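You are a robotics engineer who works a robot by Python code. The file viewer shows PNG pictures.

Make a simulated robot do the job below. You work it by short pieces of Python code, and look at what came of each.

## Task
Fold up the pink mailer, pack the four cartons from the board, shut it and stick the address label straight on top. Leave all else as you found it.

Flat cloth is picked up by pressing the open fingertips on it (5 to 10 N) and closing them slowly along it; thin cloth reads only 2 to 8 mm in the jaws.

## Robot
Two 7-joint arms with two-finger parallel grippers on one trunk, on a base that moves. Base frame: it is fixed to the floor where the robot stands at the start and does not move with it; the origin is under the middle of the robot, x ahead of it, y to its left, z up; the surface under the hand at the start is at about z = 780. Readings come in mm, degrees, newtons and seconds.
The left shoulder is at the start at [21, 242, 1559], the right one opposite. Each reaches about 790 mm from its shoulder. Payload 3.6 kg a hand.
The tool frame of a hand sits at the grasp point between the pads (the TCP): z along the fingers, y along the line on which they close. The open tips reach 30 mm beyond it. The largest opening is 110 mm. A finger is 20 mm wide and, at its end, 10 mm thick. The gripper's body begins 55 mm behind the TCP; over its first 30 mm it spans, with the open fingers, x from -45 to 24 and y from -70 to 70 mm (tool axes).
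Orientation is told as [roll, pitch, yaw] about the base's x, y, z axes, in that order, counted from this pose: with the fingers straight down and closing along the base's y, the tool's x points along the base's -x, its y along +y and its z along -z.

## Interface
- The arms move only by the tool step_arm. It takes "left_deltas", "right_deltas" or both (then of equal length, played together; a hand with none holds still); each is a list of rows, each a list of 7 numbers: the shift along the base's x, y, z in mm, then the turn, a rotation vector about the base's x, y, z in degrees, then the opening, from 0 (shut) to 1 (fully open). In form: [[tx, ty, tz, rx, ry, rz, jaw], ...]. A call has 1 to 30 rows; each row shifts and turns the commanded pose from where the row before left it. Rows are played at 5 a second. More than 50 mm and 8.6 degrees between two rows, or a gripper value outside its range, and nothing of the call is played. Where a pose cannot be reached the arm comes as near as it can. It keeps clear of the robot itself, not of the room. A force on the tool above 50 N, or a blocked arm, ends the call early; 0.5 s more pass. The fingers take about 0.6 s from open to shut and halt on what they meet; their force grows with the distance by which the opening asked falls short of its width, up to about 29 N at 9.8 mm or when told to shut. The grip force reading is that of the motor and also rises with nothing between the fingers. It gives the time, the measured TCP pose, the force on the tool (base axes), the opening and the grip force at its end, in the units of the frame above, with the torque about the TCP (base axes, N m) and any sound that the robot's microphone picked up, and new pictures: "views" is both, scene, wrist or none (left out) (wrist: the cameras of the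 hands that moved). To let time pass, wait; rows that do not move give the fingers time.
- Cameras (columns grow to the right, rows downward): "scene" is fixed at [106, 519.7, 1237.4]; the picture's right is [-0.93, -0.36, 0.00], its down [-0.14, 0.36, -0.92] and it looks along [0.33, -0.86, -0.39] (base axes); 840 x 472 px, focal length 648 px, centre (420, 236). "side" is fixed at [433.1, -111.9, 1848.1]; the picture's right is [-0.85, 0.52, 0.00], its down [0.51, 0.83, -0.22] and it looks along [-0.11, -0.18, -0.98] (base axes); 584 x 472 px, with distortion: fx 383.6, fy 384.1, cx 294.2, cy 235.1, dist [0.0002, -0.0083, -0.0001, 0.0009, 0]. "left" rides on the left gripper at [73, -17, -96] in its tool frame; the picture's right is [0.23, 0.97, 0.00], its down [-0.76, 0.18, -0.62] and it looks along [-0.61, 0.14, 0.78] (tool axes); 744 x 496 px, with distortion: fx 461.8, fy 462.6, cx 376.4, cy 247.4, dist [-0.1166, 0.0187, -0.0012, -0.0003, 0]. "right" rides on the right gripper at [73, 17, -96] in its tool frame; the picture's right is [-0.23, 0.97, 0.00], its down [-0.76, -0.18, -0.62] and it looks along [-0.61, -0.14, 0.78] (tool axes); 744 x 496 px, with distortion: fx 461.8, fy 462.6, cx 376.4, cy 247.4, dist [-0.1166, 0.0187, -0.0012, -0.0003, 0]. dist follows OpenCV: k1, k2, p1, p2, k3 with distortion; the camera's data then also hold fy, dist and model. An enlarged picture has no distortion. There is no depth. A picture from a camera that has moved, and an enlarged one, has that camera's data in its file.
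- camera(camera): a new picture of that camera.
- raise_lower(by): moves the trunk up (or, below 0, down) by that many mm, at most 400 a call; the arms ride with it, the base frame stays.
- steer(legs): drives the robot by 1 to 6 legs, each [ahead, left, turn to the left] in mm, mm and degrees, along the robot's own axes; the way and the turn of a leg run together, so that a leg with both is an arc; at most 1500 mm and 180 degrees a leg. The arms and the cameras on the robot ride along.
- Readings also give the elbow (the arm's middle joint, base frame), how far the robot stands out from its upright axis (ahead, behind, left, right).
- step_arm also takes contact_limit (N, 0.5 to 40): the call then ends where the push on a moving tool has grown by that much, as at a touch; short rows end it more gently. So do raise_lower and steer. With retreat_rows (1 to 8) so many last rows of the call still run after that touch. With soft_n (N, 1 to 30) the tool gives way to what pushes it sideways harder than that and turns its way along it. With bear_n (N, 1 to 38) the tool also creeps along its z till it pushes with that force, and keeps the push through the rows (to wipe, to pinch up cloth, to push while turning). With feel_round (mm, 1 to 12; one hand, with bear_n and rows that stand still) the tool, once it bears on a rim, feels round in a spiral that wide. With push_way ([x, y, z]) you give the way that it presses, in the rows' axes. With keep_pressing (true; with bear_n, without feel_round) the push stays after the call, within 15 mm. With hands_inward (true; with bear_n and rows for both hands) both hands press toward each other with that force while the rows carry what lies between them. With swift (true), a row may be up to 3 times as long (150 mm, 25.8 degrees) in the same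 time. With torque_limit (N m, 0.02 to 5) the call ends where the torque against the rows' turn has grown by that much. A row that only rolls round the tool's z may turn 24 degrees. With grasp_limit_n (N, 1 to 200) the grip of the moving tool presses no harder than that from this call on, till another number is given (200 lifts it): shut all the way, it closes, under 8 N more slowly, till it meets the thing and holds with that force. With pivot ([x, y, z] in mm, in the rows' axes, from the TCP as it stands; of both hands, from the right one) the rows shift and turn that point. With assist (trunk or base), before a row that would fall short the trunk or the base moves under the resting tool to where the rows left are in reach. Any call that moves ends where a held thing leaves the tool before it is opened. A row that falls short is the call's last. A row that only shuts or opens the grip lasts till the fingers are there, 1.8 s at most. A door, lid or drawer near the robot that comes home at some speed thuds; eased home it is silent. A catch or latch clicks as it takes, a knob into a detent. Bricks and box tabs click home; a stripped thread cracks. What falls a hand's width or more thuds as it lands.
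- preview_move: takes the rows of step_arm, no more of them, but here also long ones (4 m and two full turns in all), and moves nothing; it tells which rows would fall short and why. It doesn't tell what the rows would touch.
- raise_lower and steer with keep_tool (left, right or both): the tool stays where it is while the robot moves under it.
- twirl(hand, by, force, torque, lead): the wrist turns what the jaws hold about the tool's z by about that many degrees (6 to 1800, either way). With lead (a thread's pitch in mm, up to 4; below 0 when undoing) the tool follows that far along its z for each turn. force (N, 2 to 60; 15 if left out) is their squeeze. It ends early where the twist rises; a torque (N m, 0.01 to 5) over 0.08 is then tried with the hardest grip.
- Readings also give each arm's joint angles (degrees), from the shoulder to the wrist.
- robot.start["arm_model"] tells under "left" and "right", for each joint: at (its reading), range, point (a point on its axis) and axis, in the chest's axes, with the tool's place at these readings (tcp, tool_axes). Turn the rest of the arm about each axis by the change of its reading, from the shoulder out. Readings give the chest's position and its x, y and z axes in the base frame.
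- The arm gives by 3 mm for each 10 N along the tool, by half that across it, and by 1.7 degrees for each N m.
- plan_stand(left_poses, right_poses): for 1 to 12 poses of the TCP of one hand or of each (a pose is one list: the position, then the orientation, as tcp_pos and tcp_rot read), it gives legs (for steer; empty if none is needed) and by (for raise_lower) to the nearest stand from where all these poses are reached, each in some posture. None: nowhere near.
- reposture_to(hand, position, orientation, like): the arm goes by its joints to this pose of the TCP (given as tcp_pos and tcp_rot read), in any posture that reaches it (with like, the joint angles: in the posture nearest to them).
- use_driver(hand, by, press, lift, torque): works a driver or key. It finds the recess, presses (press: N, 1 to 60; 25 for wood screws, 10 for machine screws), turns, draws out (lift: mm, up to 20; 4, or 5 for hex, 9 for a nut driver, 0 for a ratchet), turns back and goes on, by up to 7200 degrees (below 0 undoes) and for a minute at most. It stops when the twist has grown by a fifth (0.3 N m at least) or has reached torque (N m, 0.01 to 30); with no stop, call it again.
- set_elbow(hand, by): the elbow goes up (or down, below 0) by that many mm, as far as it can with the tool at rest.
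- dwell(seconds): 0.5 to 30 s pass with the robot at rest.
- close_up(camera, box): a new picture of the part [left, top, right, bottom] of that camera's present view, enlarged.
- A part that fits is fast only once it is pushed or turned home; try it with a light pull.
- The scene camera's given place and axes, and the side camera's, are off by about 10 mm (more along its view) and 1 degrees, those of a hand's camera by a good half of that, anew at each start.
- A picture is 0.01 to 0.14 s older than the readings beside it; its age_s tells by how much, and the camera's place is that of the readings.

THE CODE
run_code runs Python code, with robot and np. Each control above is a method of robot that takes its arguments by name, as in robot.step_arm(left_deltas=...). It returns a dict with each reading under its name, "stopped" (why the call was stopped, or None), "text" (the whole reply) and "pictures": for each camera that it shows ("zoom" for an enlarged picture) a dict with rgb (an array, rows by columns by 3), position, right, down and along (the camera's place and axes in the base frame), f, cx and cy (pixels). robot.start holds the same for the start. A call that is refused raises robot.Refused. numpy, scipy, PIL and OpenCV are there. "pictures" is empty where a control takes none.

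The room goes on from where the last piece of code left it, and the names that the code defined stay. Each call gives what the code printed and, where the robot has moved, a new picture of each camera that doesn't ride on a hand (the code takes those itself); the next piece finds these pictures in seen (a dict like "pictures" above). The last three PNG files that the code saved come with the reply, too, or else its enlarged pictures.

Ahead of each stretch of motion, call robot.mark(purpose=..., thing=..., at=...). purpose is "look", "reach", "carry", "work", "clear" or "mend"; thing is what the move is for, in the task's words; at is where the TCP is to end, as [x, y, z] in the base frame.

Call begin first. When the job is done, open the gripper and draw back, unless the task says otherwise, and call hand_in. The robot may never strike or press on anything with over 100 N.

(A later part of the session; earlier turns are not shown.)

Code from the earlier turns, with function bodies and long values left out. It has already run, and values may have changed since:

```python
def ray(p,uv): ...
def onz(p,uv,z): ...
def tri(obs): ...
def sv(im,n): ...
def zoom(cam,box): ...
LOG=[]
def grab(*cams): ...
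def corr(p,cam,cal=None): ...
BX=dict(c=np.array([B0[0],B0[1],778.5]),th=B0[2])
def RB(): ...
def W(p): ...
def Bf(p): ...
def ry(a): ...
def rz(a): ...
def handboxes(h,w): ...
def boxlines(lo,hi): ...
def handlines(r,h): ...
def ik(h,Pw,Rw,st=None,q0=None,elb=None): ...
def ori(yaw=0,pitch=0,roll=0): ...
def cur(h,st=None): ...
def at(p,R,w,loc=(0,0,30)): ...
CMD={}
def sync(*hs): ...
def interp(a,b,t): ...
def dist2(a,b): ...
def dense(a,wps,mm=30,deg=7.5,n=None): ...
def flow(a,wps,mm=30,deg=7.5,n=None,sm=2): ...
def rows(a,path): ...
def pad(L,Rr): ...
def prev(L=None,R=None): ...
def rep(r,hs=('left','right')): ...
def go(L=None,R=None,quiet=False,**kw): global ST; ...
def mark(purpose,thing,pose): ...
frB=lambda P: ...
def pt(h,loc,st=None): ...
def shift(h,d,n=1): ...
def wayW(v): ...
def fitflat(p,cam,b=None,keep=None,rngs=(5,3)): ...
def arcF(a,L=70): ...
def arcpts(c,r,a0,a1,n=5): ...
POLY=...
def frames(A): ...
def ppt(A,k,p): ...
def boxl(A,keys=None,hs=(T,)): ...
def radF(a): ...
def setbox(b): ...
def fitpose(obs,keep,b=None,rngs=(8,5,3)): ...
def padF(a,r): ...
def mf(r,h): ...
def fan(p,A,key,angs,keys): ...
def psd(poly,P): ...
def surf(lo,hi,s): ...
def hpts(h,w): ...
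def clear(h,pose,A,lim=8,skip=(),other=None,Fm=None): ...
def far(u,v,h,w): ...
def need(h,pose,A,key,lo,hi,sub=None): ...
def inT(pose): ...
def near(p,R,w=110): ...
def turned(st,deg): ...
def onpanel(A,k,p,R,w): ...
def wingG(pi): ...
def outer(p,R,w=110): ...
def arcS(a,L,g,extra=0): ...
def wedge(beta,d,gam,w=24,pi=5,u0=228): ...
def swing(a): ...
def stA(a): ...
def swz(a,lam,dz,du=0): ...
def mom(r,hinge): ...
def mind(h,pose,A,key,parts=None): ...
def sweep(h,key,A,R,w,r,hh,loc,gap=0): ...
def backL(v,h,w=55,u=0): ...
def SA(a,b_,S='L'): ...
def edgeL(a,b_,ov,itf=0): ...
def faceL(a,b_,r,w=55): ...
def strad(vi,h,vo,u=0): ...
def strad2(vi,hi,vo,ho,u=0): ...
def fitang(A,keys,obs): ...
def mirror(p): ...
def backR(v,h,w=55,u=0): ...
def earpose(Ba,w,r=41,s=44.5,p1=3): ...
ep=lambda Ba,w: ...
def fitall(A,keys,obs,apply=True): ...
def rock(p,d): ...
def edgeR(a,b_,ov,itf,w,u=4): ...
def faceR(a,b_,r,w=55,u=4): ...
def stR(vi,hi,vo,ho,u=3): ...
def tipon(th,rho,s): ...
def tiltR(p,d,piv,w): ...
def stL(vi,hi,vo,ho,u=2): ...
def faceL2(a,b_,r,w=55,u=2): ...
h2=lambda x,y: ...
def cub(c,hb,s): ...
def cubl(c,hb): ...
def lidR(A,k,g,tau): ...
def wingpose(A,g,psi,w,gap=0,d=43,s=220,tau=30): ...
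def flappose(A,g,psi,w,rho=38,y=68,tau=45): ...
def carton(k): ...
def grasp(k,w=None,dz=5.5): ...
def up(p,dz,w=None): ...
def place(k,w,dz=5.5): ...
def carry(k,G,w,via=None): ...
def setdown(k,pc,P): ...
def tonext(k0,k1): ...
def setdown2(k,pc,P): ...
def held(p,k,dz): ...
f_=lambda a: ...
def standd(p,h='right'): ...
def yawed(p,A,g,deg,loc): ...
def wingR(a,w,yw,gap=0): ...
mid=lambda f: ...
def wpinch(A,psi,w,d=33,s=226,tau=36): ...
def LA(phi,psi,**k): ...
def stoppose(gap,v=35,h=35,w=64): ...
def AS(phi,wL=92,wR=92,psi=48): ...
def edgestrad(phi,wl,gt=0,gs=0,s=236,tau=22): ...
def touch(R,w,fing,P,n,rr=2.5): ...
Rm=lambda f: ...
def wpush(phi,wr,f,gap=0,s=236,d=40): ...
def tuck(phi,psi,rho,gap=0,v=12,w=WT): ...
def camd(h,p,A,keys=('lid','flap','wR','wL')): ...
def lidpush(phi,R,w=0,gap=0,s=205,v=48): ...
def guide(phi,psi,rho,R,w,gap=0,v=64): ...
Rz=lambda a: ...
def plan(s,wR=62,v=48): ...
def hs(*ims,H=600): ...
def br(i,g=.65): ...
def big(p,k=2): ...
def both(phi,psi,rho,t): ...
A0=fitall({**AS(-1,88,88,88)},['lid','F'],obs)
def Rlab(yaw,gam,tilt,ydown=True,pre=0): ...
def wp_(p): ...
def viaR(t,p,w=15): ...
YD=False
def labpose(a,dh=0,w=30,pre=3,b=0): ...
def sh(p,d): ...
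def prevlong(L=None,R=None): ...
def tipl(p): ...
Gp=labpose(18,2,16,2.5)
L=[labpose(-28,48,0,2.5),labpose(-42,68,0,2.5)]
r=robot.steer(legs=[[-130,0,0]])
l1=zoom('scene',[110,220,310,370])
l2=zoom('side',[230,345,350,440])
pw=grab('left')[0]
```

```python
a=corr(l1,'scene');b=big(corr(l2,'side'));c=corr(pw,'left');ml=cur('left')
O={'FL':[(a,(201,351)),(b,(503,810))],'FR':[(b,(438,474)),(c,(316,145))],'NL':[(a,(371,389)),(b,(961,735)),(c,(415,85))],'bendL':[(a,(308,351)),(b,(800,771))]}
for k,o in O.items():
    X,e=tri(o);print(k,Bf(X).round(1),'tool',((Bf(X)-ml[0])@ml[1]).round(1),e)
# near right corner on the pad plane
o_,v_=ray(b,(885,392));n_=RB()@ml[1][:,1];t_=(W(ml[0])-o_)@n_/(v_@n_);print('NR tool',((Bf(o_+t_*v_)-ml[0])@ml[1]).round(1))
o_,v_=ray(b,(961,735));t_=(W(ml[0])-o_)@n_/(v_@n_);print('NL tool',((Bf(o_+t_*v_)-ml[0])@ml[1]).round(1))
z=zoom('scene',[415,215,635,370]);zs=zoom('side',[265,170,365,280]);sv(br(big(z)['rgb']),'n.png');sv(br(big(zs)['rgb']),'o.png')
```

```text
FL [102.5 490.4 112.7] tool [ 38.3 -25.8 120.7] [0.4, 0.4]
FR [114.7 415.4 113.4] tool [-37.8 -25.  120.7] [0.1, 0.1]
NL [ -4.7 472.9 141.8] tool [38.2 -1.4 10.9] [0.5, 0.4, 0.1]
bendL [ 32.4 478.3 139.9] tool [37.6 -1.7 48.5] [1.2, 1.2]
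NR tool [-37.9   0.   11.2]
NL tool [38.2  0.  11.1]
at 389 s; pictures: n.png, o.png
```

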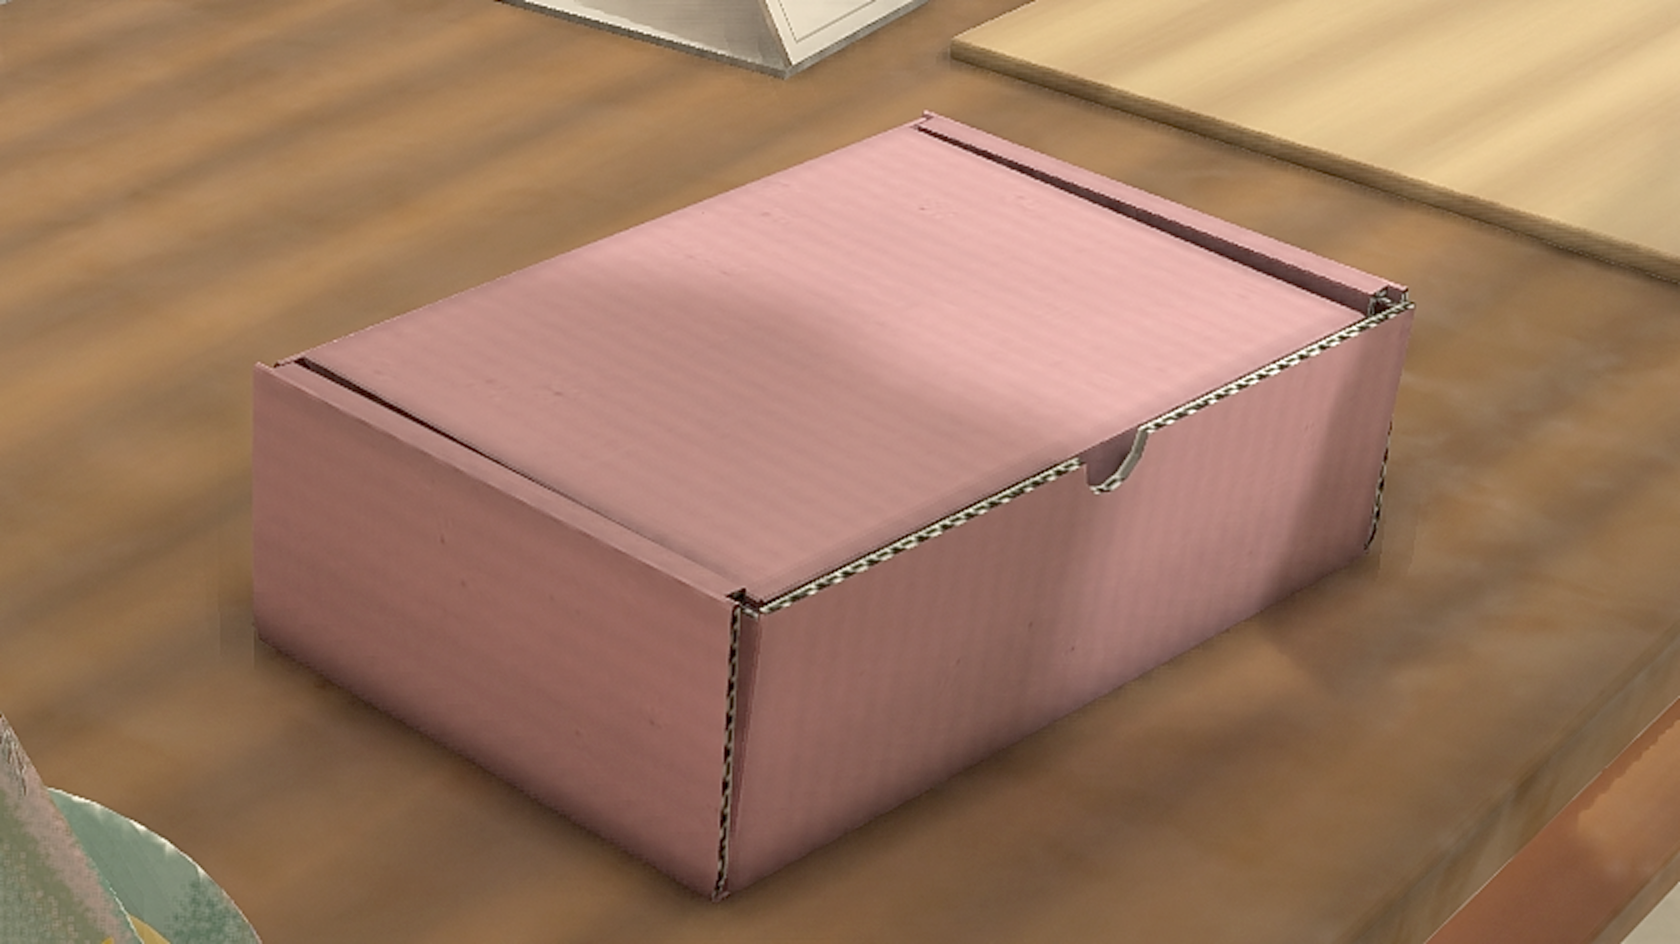

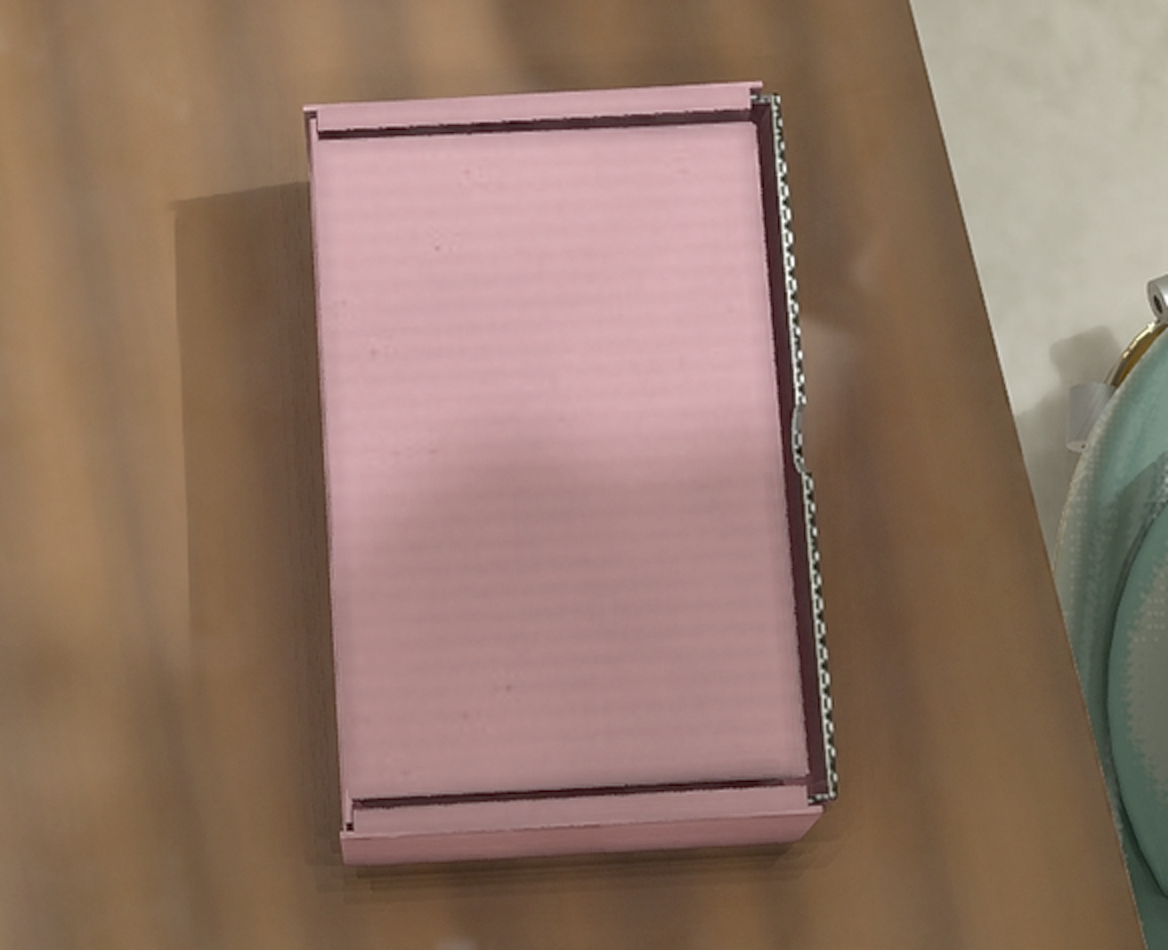

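```python
zc=big(corr(z,'scene'));zsc=big(corr(zs,'side'))
obs=[(zc,'oL',[73,185.5,0],(254,366)),(zc,'oL',[-73,185.5,0],(732,604)),(zc,'oL',[-73,116,0],(713,895)),(zc,'oL',[73,116,0],(254,632)),(zc,'F',[-140.8,113,0],(762,614)),(zc,'F',[-140.8,-113,0],(1416,306)),(zc,'oR',[73,-185.5,0],(927,110)),(zc,'oR',[-73,-185.5,0],(1408,287)),
(zsc,'oR',[73,-185.5,0],(303,106)),(zsc,'oR',[-73,-185.5,0],(762,81)),(zsc,'oL',[-73,185.5,0],(823,809)),(zsc,'oL',[73,185.5,0],(340,836)),(zsc,'F',[-140.8,113,0],(838,799)),(zsc,'F',[-140.8,-113,0],(780,94)),(zsc,'lid',[280.3,105,0],(807,776)),(zsc,'lid',[280.3,-105,0],(756,123)),(zc,'lid',[280.3,-105,0],(1364,316))]
A0=fitall(A0,['lid','F'],obs);phiL=180-A0['B']-A0['lid'];print(phiL,BX)
def lidh(u): p0=ppt(A0,'lid',[140.5,0,0]);p1=ppt(A0,'lid',[280.3,0,0]);return p0[2]+(u-p0[0])*(p1[2]-p0[2])/(p1[0]-p0[0])
HG=(0,-1.5,48.5);UF=57.
def lay(beta,th,dz=0,w=0,dv=0,yaw=0):
    b_=np.radians(beta);h_=np.array([UF-76*np.cos(b_),dv,lidh(UF)+.5+76*np.sin(b_)+dz]);return at(h_,Rlab(yaw,0,th,False,0),w,HG)
HOV=lay(22,4,14)
c0=CMD['left']
Lc=flow(c0,[((c0[0]+HOV[0])/2+[-10,0,22],interp(c0,HOV,.6)[1],0),(HOV[0]+[0,45,18],HOV[1],0),HOV],mm=36)
LAY=[lay(22,5,4),lay(19,8),lay(14,13),lay(9,18),lay(5,23),lay(1.5,27),lay(phiL,31)]
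for p in Lc+LAY: print(p[0].round(0),clear('left',p,A0,lim=15)[:2])
print(prev(Lc+LAY))
RD=ry(-15)@np.c_[[1,0,0],[0,-1,0],[0,0,-1]]
def dab(u,gap,w=34,v=0,R=None):
    R=RD if R is None else R
    return touch(R,w,(1,-1),[u,v,lidh(u)+gap],np.array([0,0,1.]))
print(dab(36,0)[0],clear('right',dab(36,0),A0,lim=25,other=LAY[-1],skip=list(POLY)))
print(prevlong(None,[dab(20,60,v=-100),dab(36,25),dab(36,-3),dab(0,-3),dab(-38,-3)]))
```

```text
shift [ 0.3 -0.2  0. ] turn 0.02 {'lid': np.float64(91.3), 'F': np.float64(85.2)} res mm [-0.5 -0.  -0.3  0.9  0.1  1.7 -0.8  0.6  0.7 -0.5  0.5 -1.1  0.4  0.2  0.4  0.4 -0.  -0.7 -0.1 -0.1 -0.5  1.4 -0.1  1.  -0.1 -0.3 -0.2 -0.3 -0.1
 -0.2 -0.6 -0.   0.5  0. ]
-2.397108495063989 {'c': array([ 265.78, -307.64,  779.3 ]), 'th': np.float64(-28.43252477971689)}
[-15. 400. 145.] []
[-21. 367. 147.] []
[-26. 333. 148.] []
[-32. 300. 150.] []
[-37. 266. 151.] []
[-42. 233. 152.] []
[-47. 199. 151.] []
[-50. 165. 149.] []
[-54. 132. 146.] []
[-57.  98. 142.] []
[-59.  65. 138.] []
[-61.  32. 130.] []
[-62.   0. 120.] []
[-62.   0. 111.] []
[-63.   0. 105.] []
[-64.   0. 103.] []
[-64.   0. 101.] [(14.0, 'tipm', 'lid')]
[-63.   0.  99.] [(10.5, 'tipm', 'lid')]
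[-62.   0.  98.] [(7.3, 'tipm', 'lid')]
[-60.   0.  96.] [(3.6, 'tipm', 'lid'), (11.9, 'tipp', 'lid')]
every row is in reach
[ 35.83   0.   102.08] []
every row is in reach
at 389 s; pictures: scene, side
```

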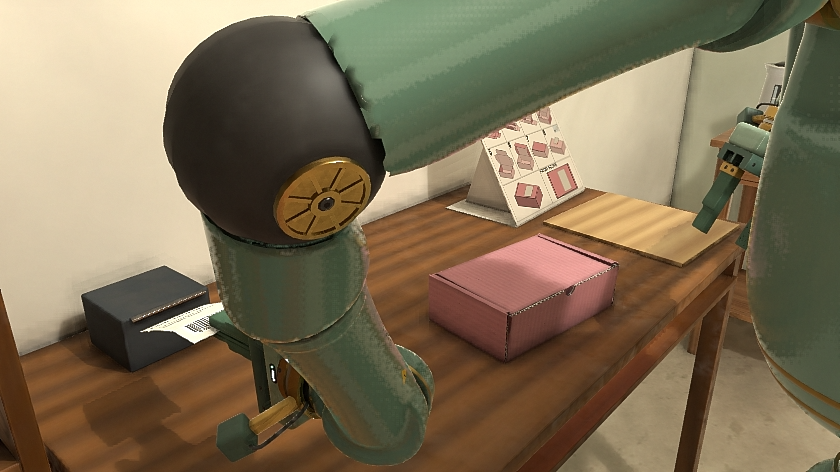

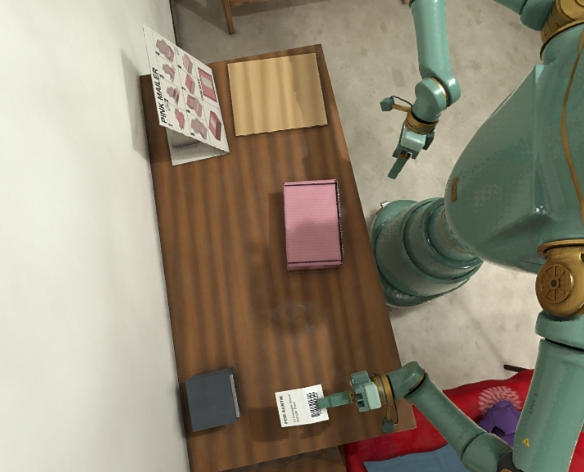

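```python
print([clear('left',p,A0,lim=25,other=cur('right'),skip=list(POLY))[:1] for p in Lc[-3:]+LAY[-1:]])
mark('carry','address label',LAY[-1]);r=go(Lc,None)
z=zoom('scene',[415,200,635,370]);zs=zoom('side',[265,170,365,280]);sv(br(big(z)['rgb']),'n.png');sv(br(big(zs)['rgb']),'o.png');pw=grab('left')[0];sv(br(pw['rgb']),'p.png')
```

```text
[[], [], [(23.3, 'wrist', 'other hand')], [(23.5, 'wrist', 'other hand')]]
t 392.6 stopped: None
  left tcp [-61.99  -0.77 121.1 ] tip [-32.06  -0.6  119.06] z [ 1.    0.01 -0.07] w 0.2 grip 16.8 F [ 0.21 -0.8   0.6 ] cmd-meas [ 0.24  0.77 -1.29] q [23.0, 18.4, -81.2, 96.6, -30.3, -108.6, 43.0]
  right tcp [-215.89 -123.56  182.2 ] tip [-209.15 -112.78  155.03] z [ 0.22  0.36 -0.91] w 69.9 grip 0.1 F [ 0.58  0.2  -1.7 ] cmd-meas [ 0.41 -0.34 -0.3 ] q [80.2, 41.7, -110.4, 140.3, 63.2, -70.4, -40.4]
  > left joints allow a turn about the tool's z of: [280.0, -150.0]
  > stops so far: 1, the hardest at 60 N
at 393 s; pictures: scene, side, n.png, o.png, p.png
```

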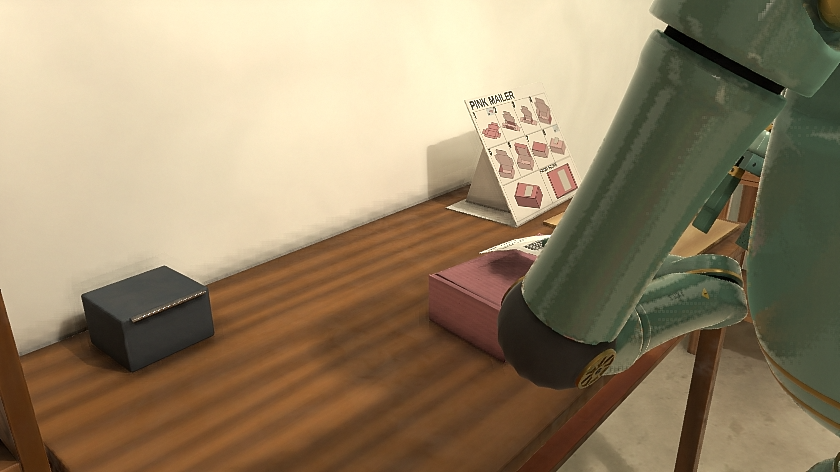

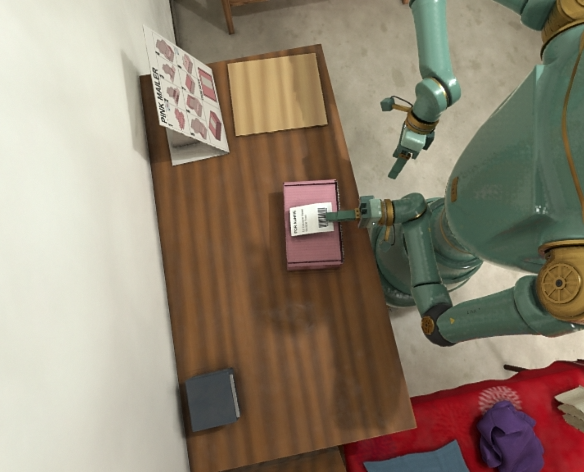

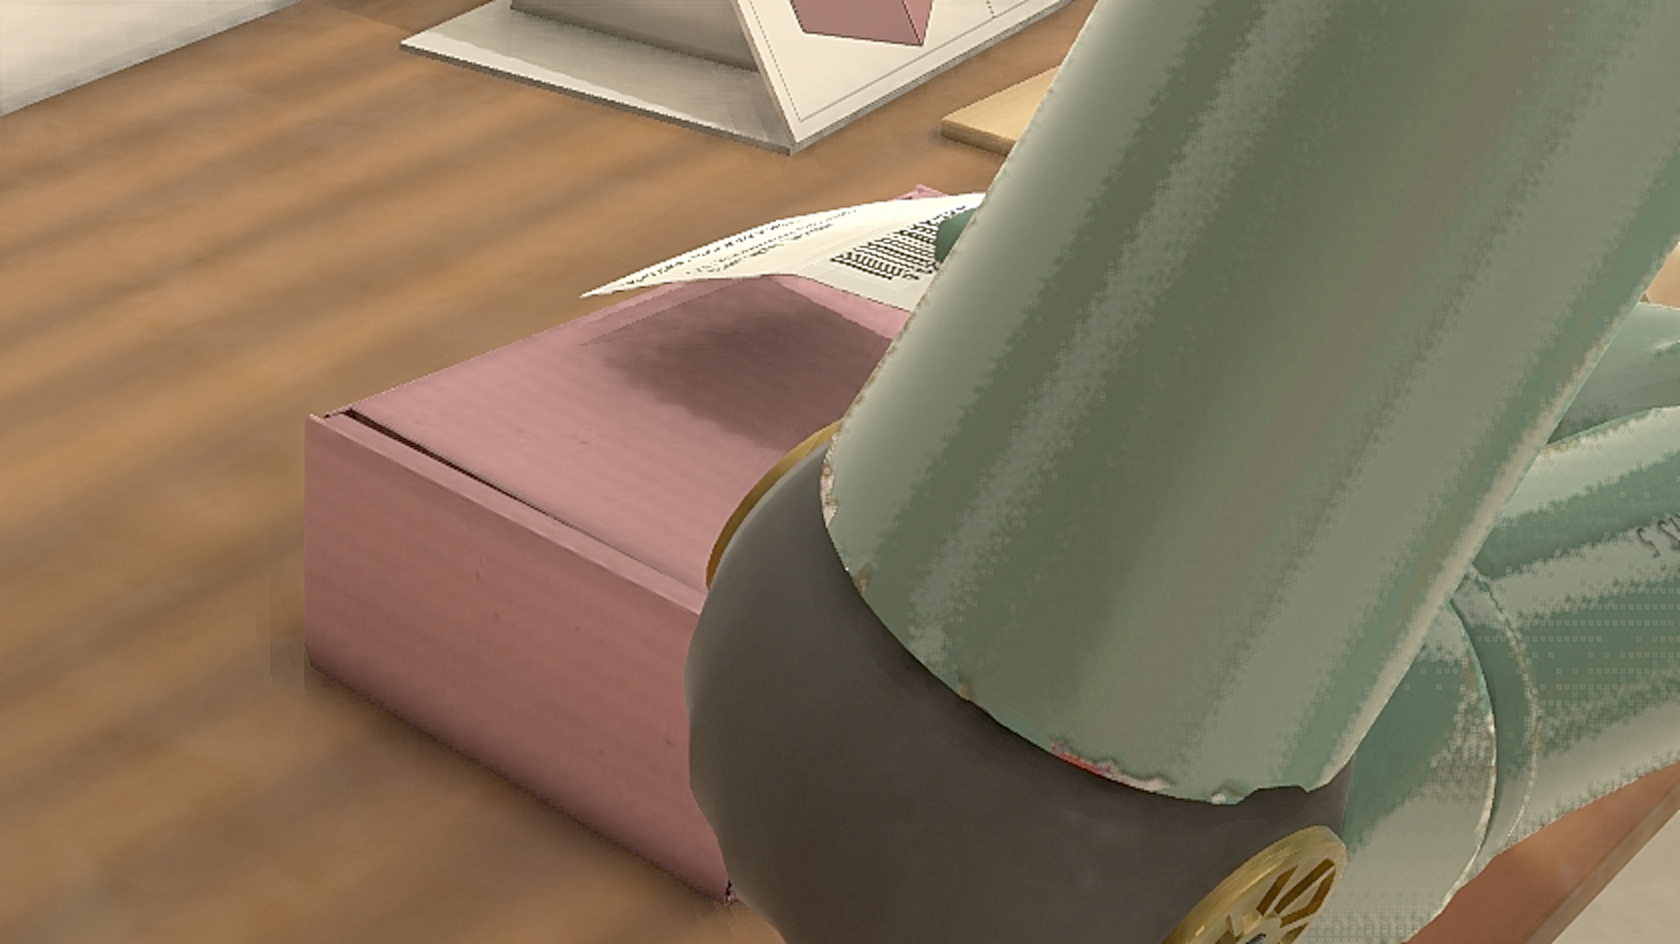

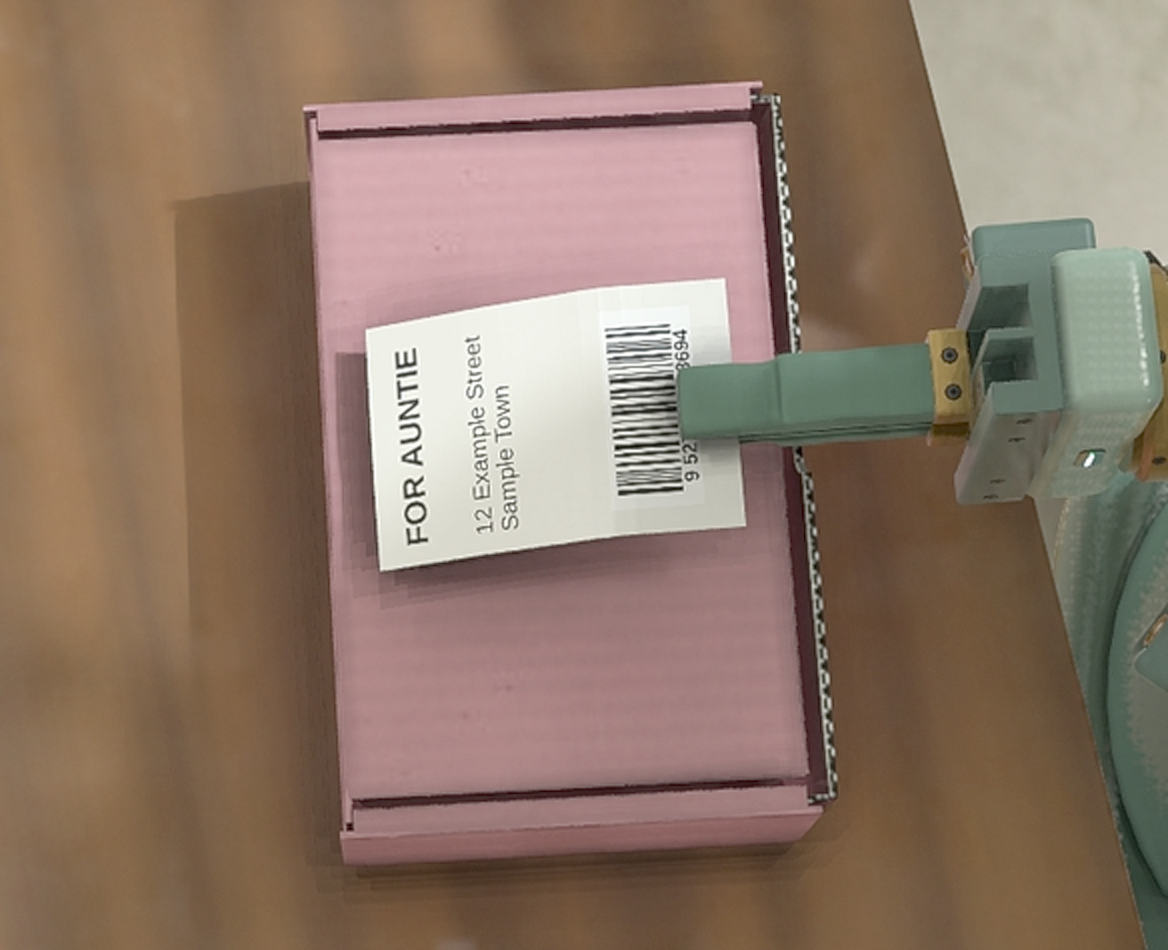

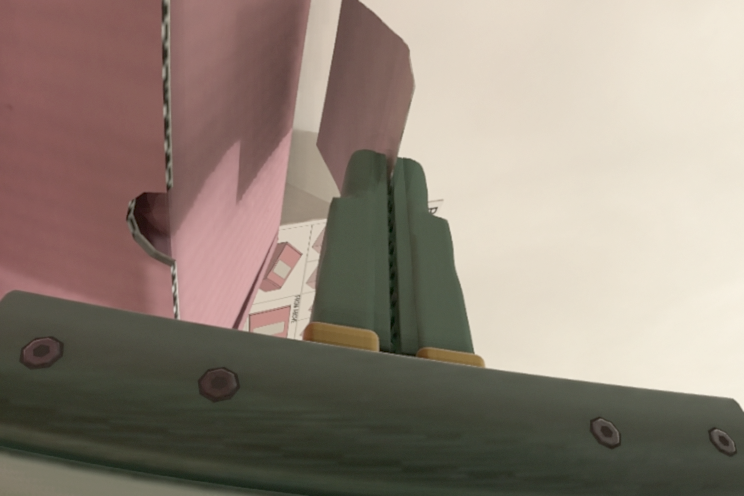

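```python
a=big(corr(z,'scene'));b=big(corr(zs,'side'));c=corr(pw,'left');ml=cur('left')
FL_,e1=tri([(a,(580,297)),(b,(380,571))]);FR_,e2=tri([(b,(365,328)),(c,(317,145))]);print(Bf(FL_).round(1),Bf(FR_).round(1),e1,e2)
hF=(FL_[2]+FR_[2])/2
f1,f2=Bf(onz(b,(380,571),hF)),Bf(onz(b,(365,328),hF));hN=W(ml[0]+ml[1]@[0,-1.4,11])[2]
n1,n2=Bf(onz(b,(746,526),hN)),Bf(onz(b,(724,278),hN));print(f1,f2,n1,n2)
print('yaw from edges',np.degrees(np.arctan2(-(f1-f2)[0],(f1-f2)[1])),np.degrees(np.arctan2(-(n1-n2)[0],(n1-n2)[1])),'axis',np.degrees(np.arctan2((f1+f2-n1-n2)[1],(f1+f2-n1-n2)[0])))
mr=cur('right')
Rin=flow(CMD['right'],[(mr[0]+[60,-30,10],interp(mr,dab(36,0),.2)[1],60),(np.array([-10,-110,170.]),interp(mr,dab(36,0),.7)[1],40),dab(36,45,v=-30),dab(36,22)],mm=32)
n=len(Rin);LAYn=[HOV]*(n-len(LAY))+LAY if n>len(LAY) else LAY
for p,q_ in zip(Rin,LAYn): print(p[0].round(0),clear('right',p,A0,lim=25,other=q_)[:2])
print(prev(LAYn,Rin))
```

```text
[56.3 38.4 86.4] [ 57.1 -37.4  89.1] [0.3, 0.3] [0.2, 0.2]
[56.53 38.93 87.75] [ 57.15 -37.65  87.75] [-51.38  37.95 118.96] [-50.57 -38.21 118.96]
yaw from edges 0.4652165733966109 0.6044302402451757 axis 0.4107634513291359
[-189. -136.  186.] []
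[-163. -144.  188.] []
[-136. -144.  188.] []
[-108. -139.  185.] []
[ -80. -131.  181.] []
[ -52. -122.  176.] []
[ -27. -111.  171.] []
[ -6. -94. 166.] []
[ 11. -72. 159.] []
[ 23. -48. 151.] []
[ 32. -24. 139.] []
[ 36.   0. 124.] [(21.5, 'tipm', 'lid'), (21.5, 'tipp', 'lid')]
every row is in reach
at 393 s; pictures: scene, side
```

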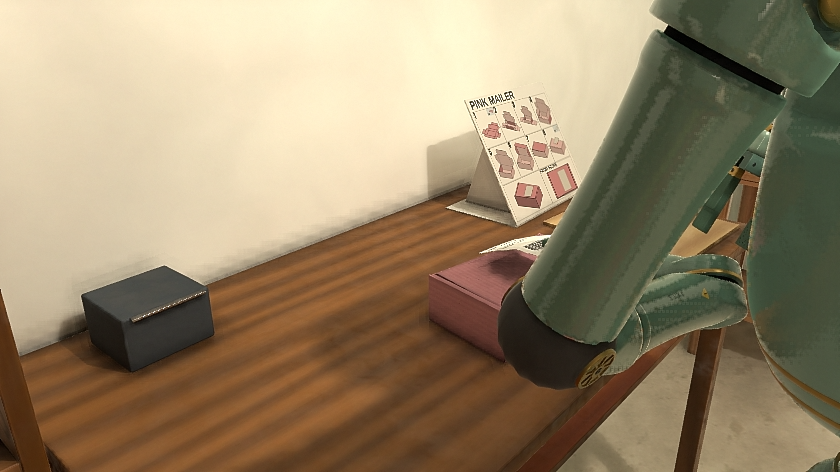

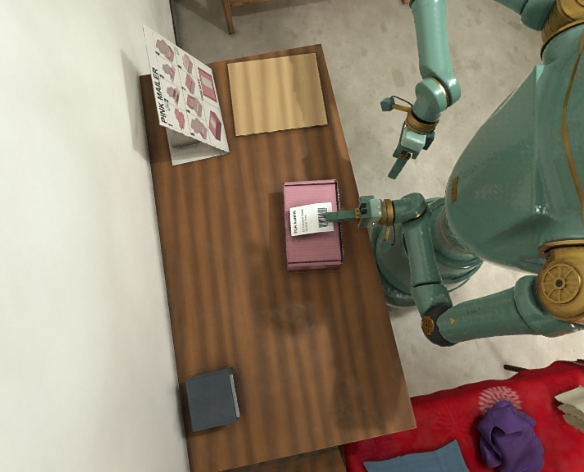

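```python
Y=-.4
LAY=[lay(22,5,6,yaw=Y),lay(22,6,1,yaw=Y),lay(18,9,yaw=Y),lay(14,13,yaw=Y),lay(9,18,yaw=Y),lay(5,23,yaw=Y),lay(1.5,27,yaw=Y),lay(phiL,31,yaw=Y)]
LAYn=[HOV]*8+LAY;Rn=Rin+[Rin[-1]]*(len(LAYn)-len(Rin))
mark('carry','address label',LAY[-1]);r=go(LAYn,Rn)
z=zoom('scene',[415,180,635,350]);zs=zoom('side',[265,170,365,280]);sv(br(big(z)['rgb']),'n.png');sv(br(big(zs)['rgb']),'o.png');pw,pr=grab('left','right');sv(br(np.hstack([pw['rgb'],pr['rgb']])),'p.png')
```

```text
t 396.3 stopped: None
  left tcp [-61.31   0.5   95.8 ] tip [-35.55   0.34  80.44] z [ 0.86 -0.01 -0.51] w 0.2 grip 16.4 F [-0.51  0.52  2.  ] cmd-meas [ 1.58 -0.22 -0.25] q [22.3, 19.6, -71.8, 106.6, -3.1, -104.8, 27.1]
  right tcp [ 32.06  -0.57 124.5 ] tip [39.93 -0.59 95.55] z [ 0.26 -0.   -0.97] w 33.8 grip 0.2 F [-0.68 -1.05  0.1 ] cmd-meas [ 3.77  0.57 -0.42] q [81.2, -10.1, -108.6, 59.6, 91.9, -73.9, -92.7]
  > left joints allow a turn about the tool's z of: [270.0, -160.0]
  > right joints allow a turn about the tool's z of: [270.0, -80.0]
  > stops so far: 1, the hardest at 60 N
at 396 s; pictures: scene, side, n.png, o.png, p.png
```

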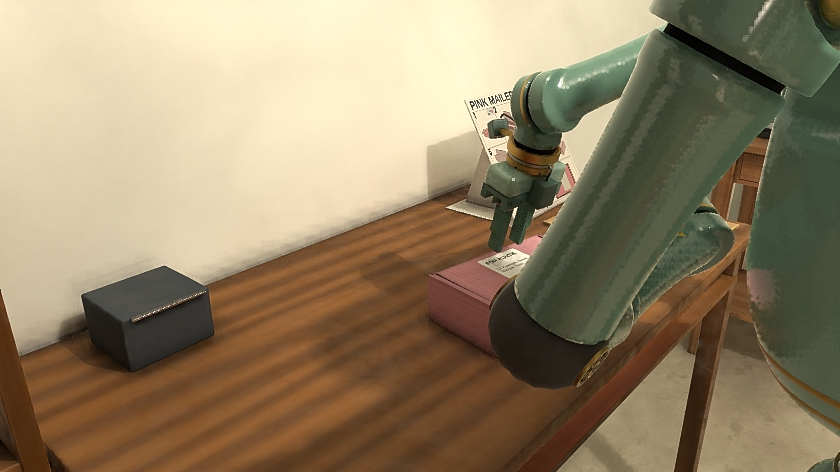

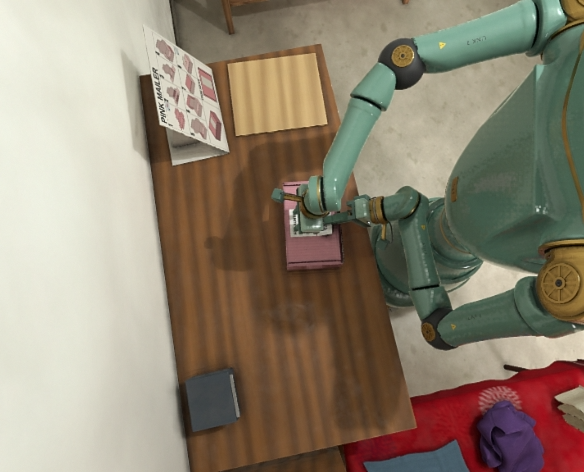

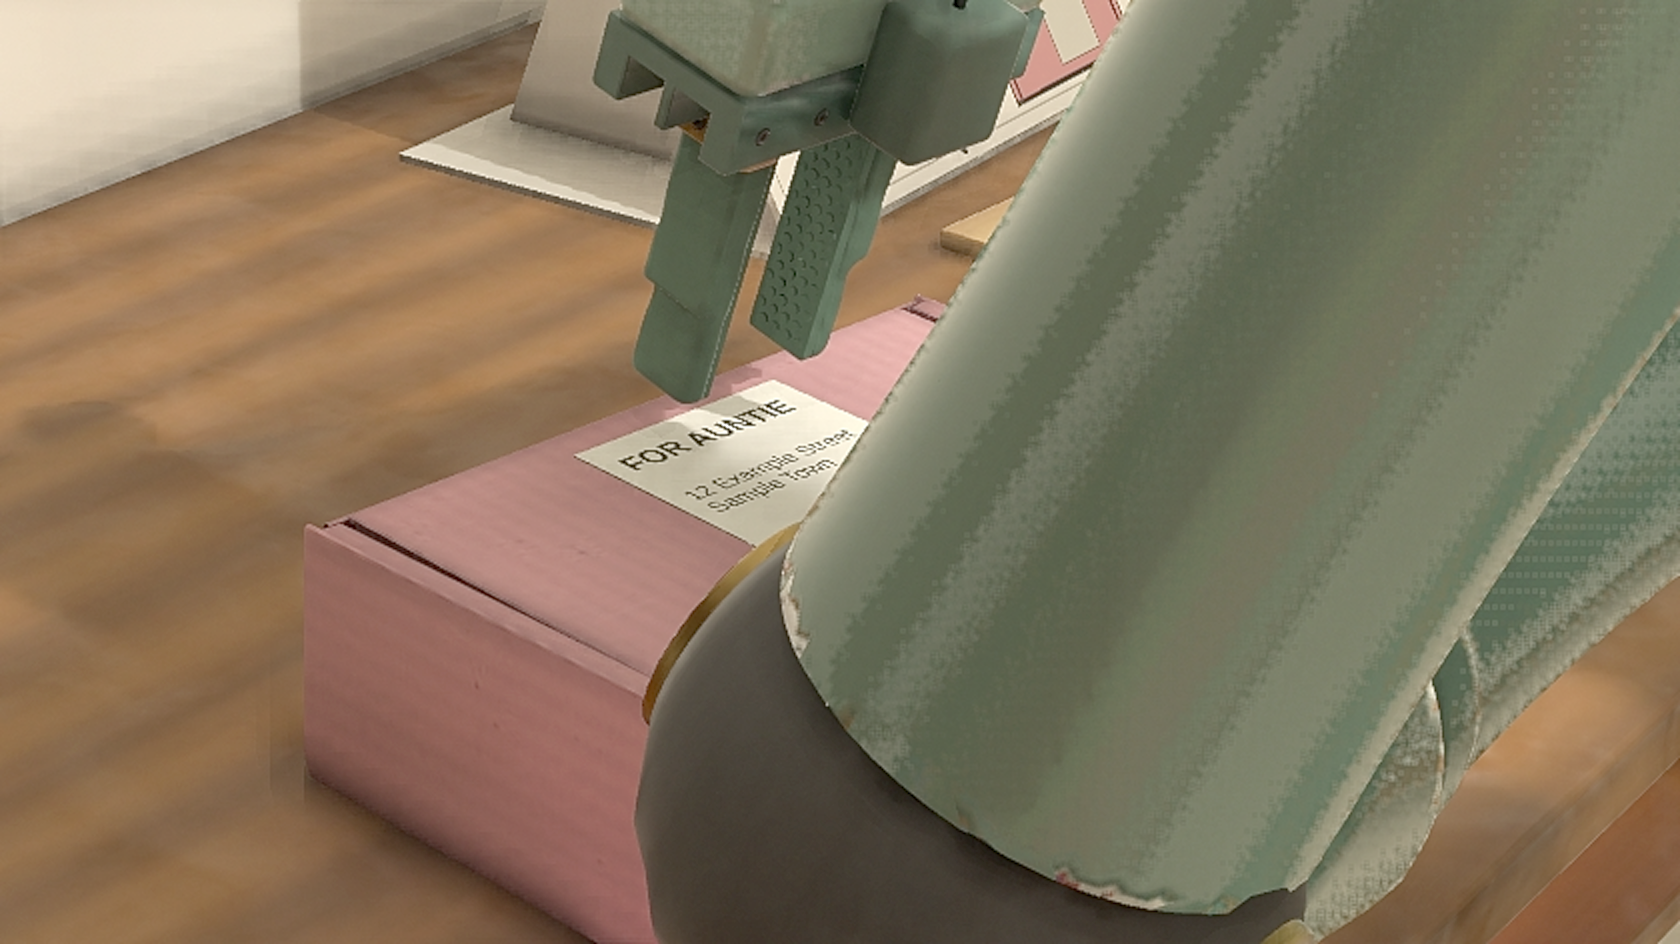

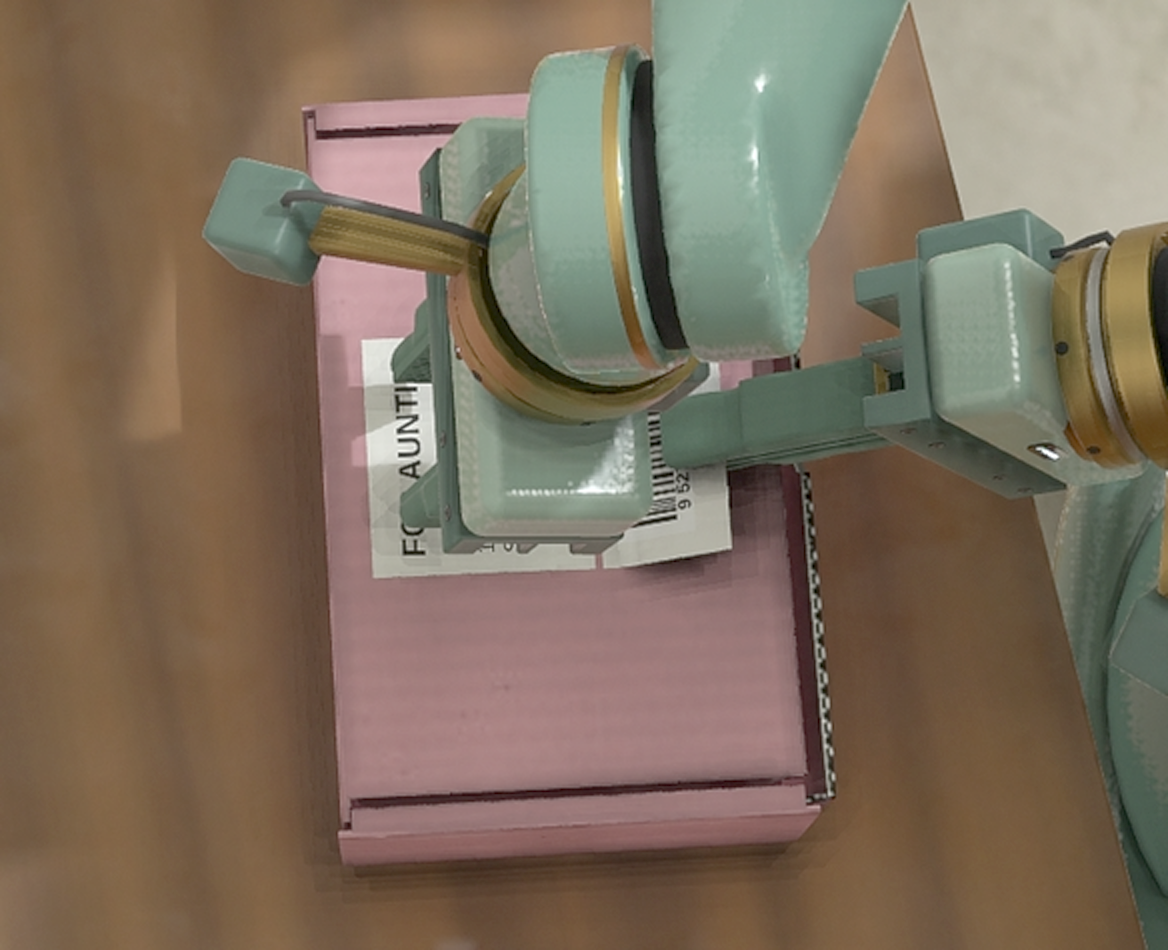

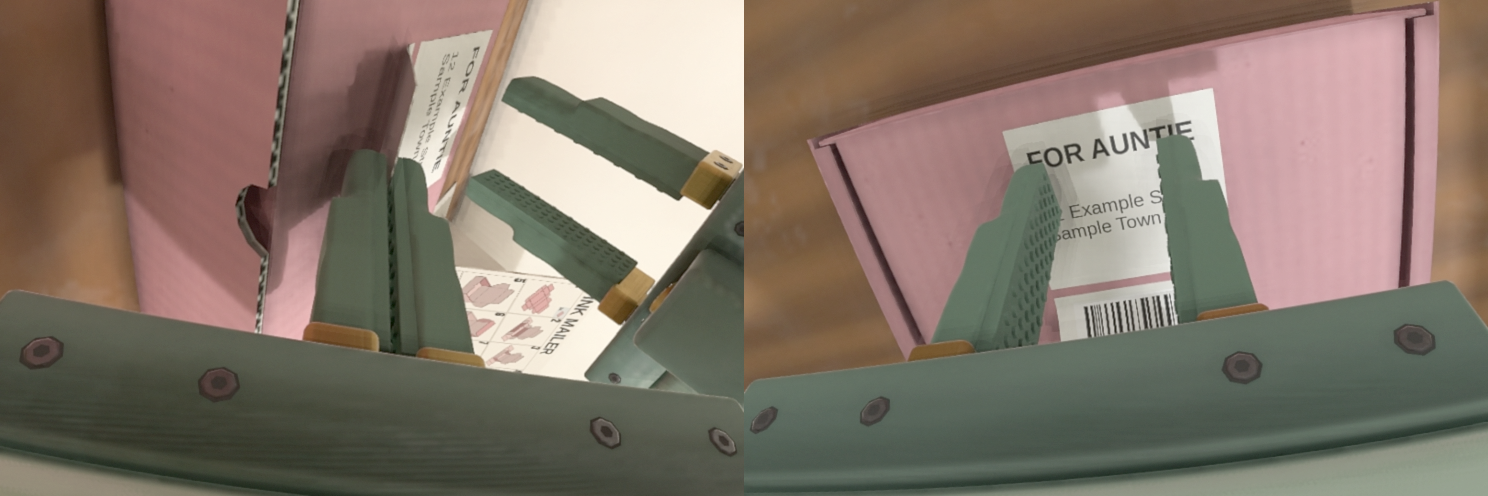

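```python
sync('right');CMD['right']=(CMD['right'][0],CMD['right'][1],34)
D1=dab(34,3);mark('work','address label',dab(34,0))
r=go(None,dense(CMD['right'],[D1],n=2),quiet=True);print(r['stopped'])
r=go(None,[D1]*4,bear_n=8,push_way=[0,0,-1],keep_pressing=True)
pw,pr=grab('left','right');sv(br(np.hstack([pw['rgb'],pr['rgb']])),'p.png')
```

```text
None
t 398.1 stopped: None
  left tcp [-61.31   0.5   95.8 ] tip [-35.55   0.34  80.44] z [ 0.86 -0.01 -0.51] w 0.2 grip 15.7 F [0.34 0.41 0.4 ] cmd-meas [ 1.58 -0.22 -0.25] q [22.4, 19.7, -71.8, 106.6, -3.0, -104.7, 27.1]
  right tcp [ 34.04   0.39 103.6 ] tip [41.96  0.45 74.66] z [ 0.26  0.   -0.96] w 33.8 grip 0.1 F [0.79 0.43 8.2 ] cmd-meas [-0.21 -0.39  1.4 ] q [78.1, -11.6, -108.9, 55.1, 90.0, -71.7, -95.2]
  > left_mean force: [-0.03, -0.26, 0.73]
  > right_mean force: [-0.19, -0.31, 6.59]
  > right_still pressing with: 8
  > right joints allow a turn about the tool's z of: [260.0, -70.0]
  > stops so far: 1, the hardest at 60 N
at 398 s; pictures: scene, side, p.png
```

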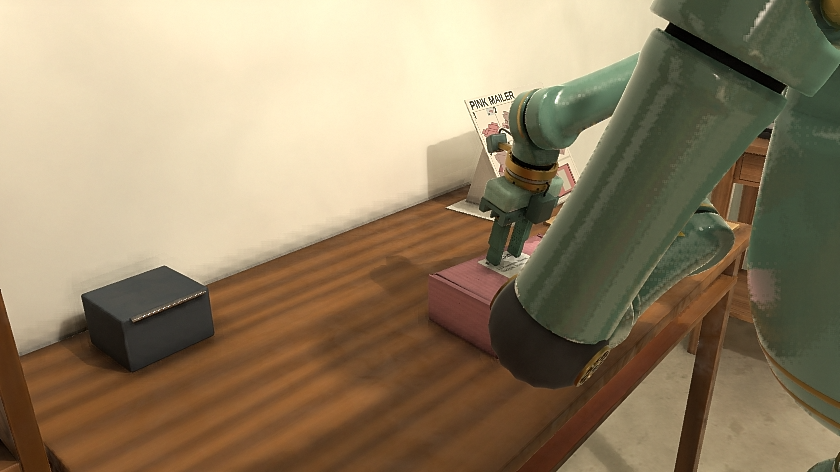

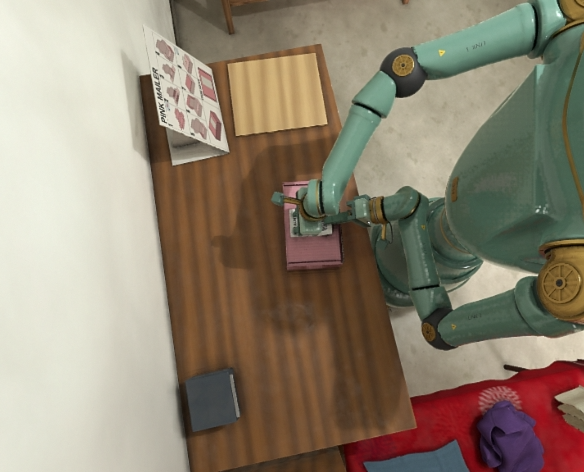

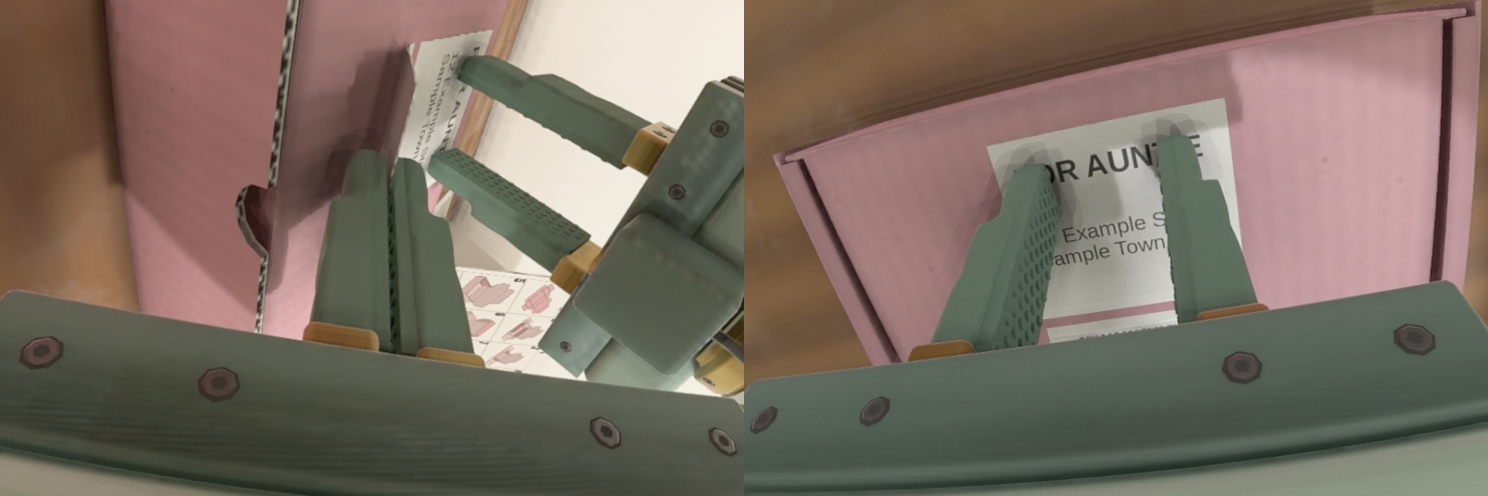

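```python
c0=CMD['left'];yv,zv=c0[1][:,1],c0[1][:,2]
L=[(c0[0]+yv*1.5-zv*1,c0[1],5),(c0[0]+yv*2.5-zv*5,c0[1],7),(c0[0]+yv*2.5-zv*16,c0[1],8),(c0[0]+yv*2.5-zv*30,c0[1],9)]
END=(np.array([-70.,250,190]),rz(-15)@c0[1],70)
L+=flow(L[-1],[(L[-1][0]+[-12,35,22],c0[1],25),END],mm=38)
mr=cur('right')
print([clear('left',p,A0,lim=10,other=mr)[:1] for p in L]);t_=prev(L);print(t_)
if t_.startswith('every'):
    mark('clear','address label',END);r=go(L,None)
    z=zoom('scene',[415,180,635,370]);sv(br(big(z)['rgb']),'n.png');pr=grab('right')[0];sv(br(pr['rgb']),'p.png')
```

```text
[[(3.3, 'tipm', 'lid')], [(5.5, 'tipm', 'lid')], [], [], [], [], [], [], [], [], [], []]
every row is in reach
t 401.0 stopped: None
  left tcp [-73.11 249.75 191.4 ] tip [-48.45 242.84 175.77] z [ 0.82 -0.23 -0.52] w 69.9 grip 0.0 F [-0.05  0.09  0.7 ] cmd-meas [ 3.11  0.25 -1.4 ] q [18.5, 85.8, -69.4, 140.8, -12.8, -63.8, 30.9]
  right tcp [ 34.04   0.39 103.6 ] tip [41.96  0.45 74.66] z [ 0.26  0.   -0.96] w 33.8 grip 0.0 F [-0.48  1.1   8.6 ] cmd-meas [-0.21 -0.39  1.4 ] q [78.2, -11.5, -108.9, 55.3, 90.0, -71.8, -95.1]
  > right_still pressing with: 8
  > left joints allow a turn about the tool's z of: [200.0, -140.0]
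  > stops so far: 1, the hardest at 60 N
at 401 s; pictures: scene, side, n.png, p.png
```

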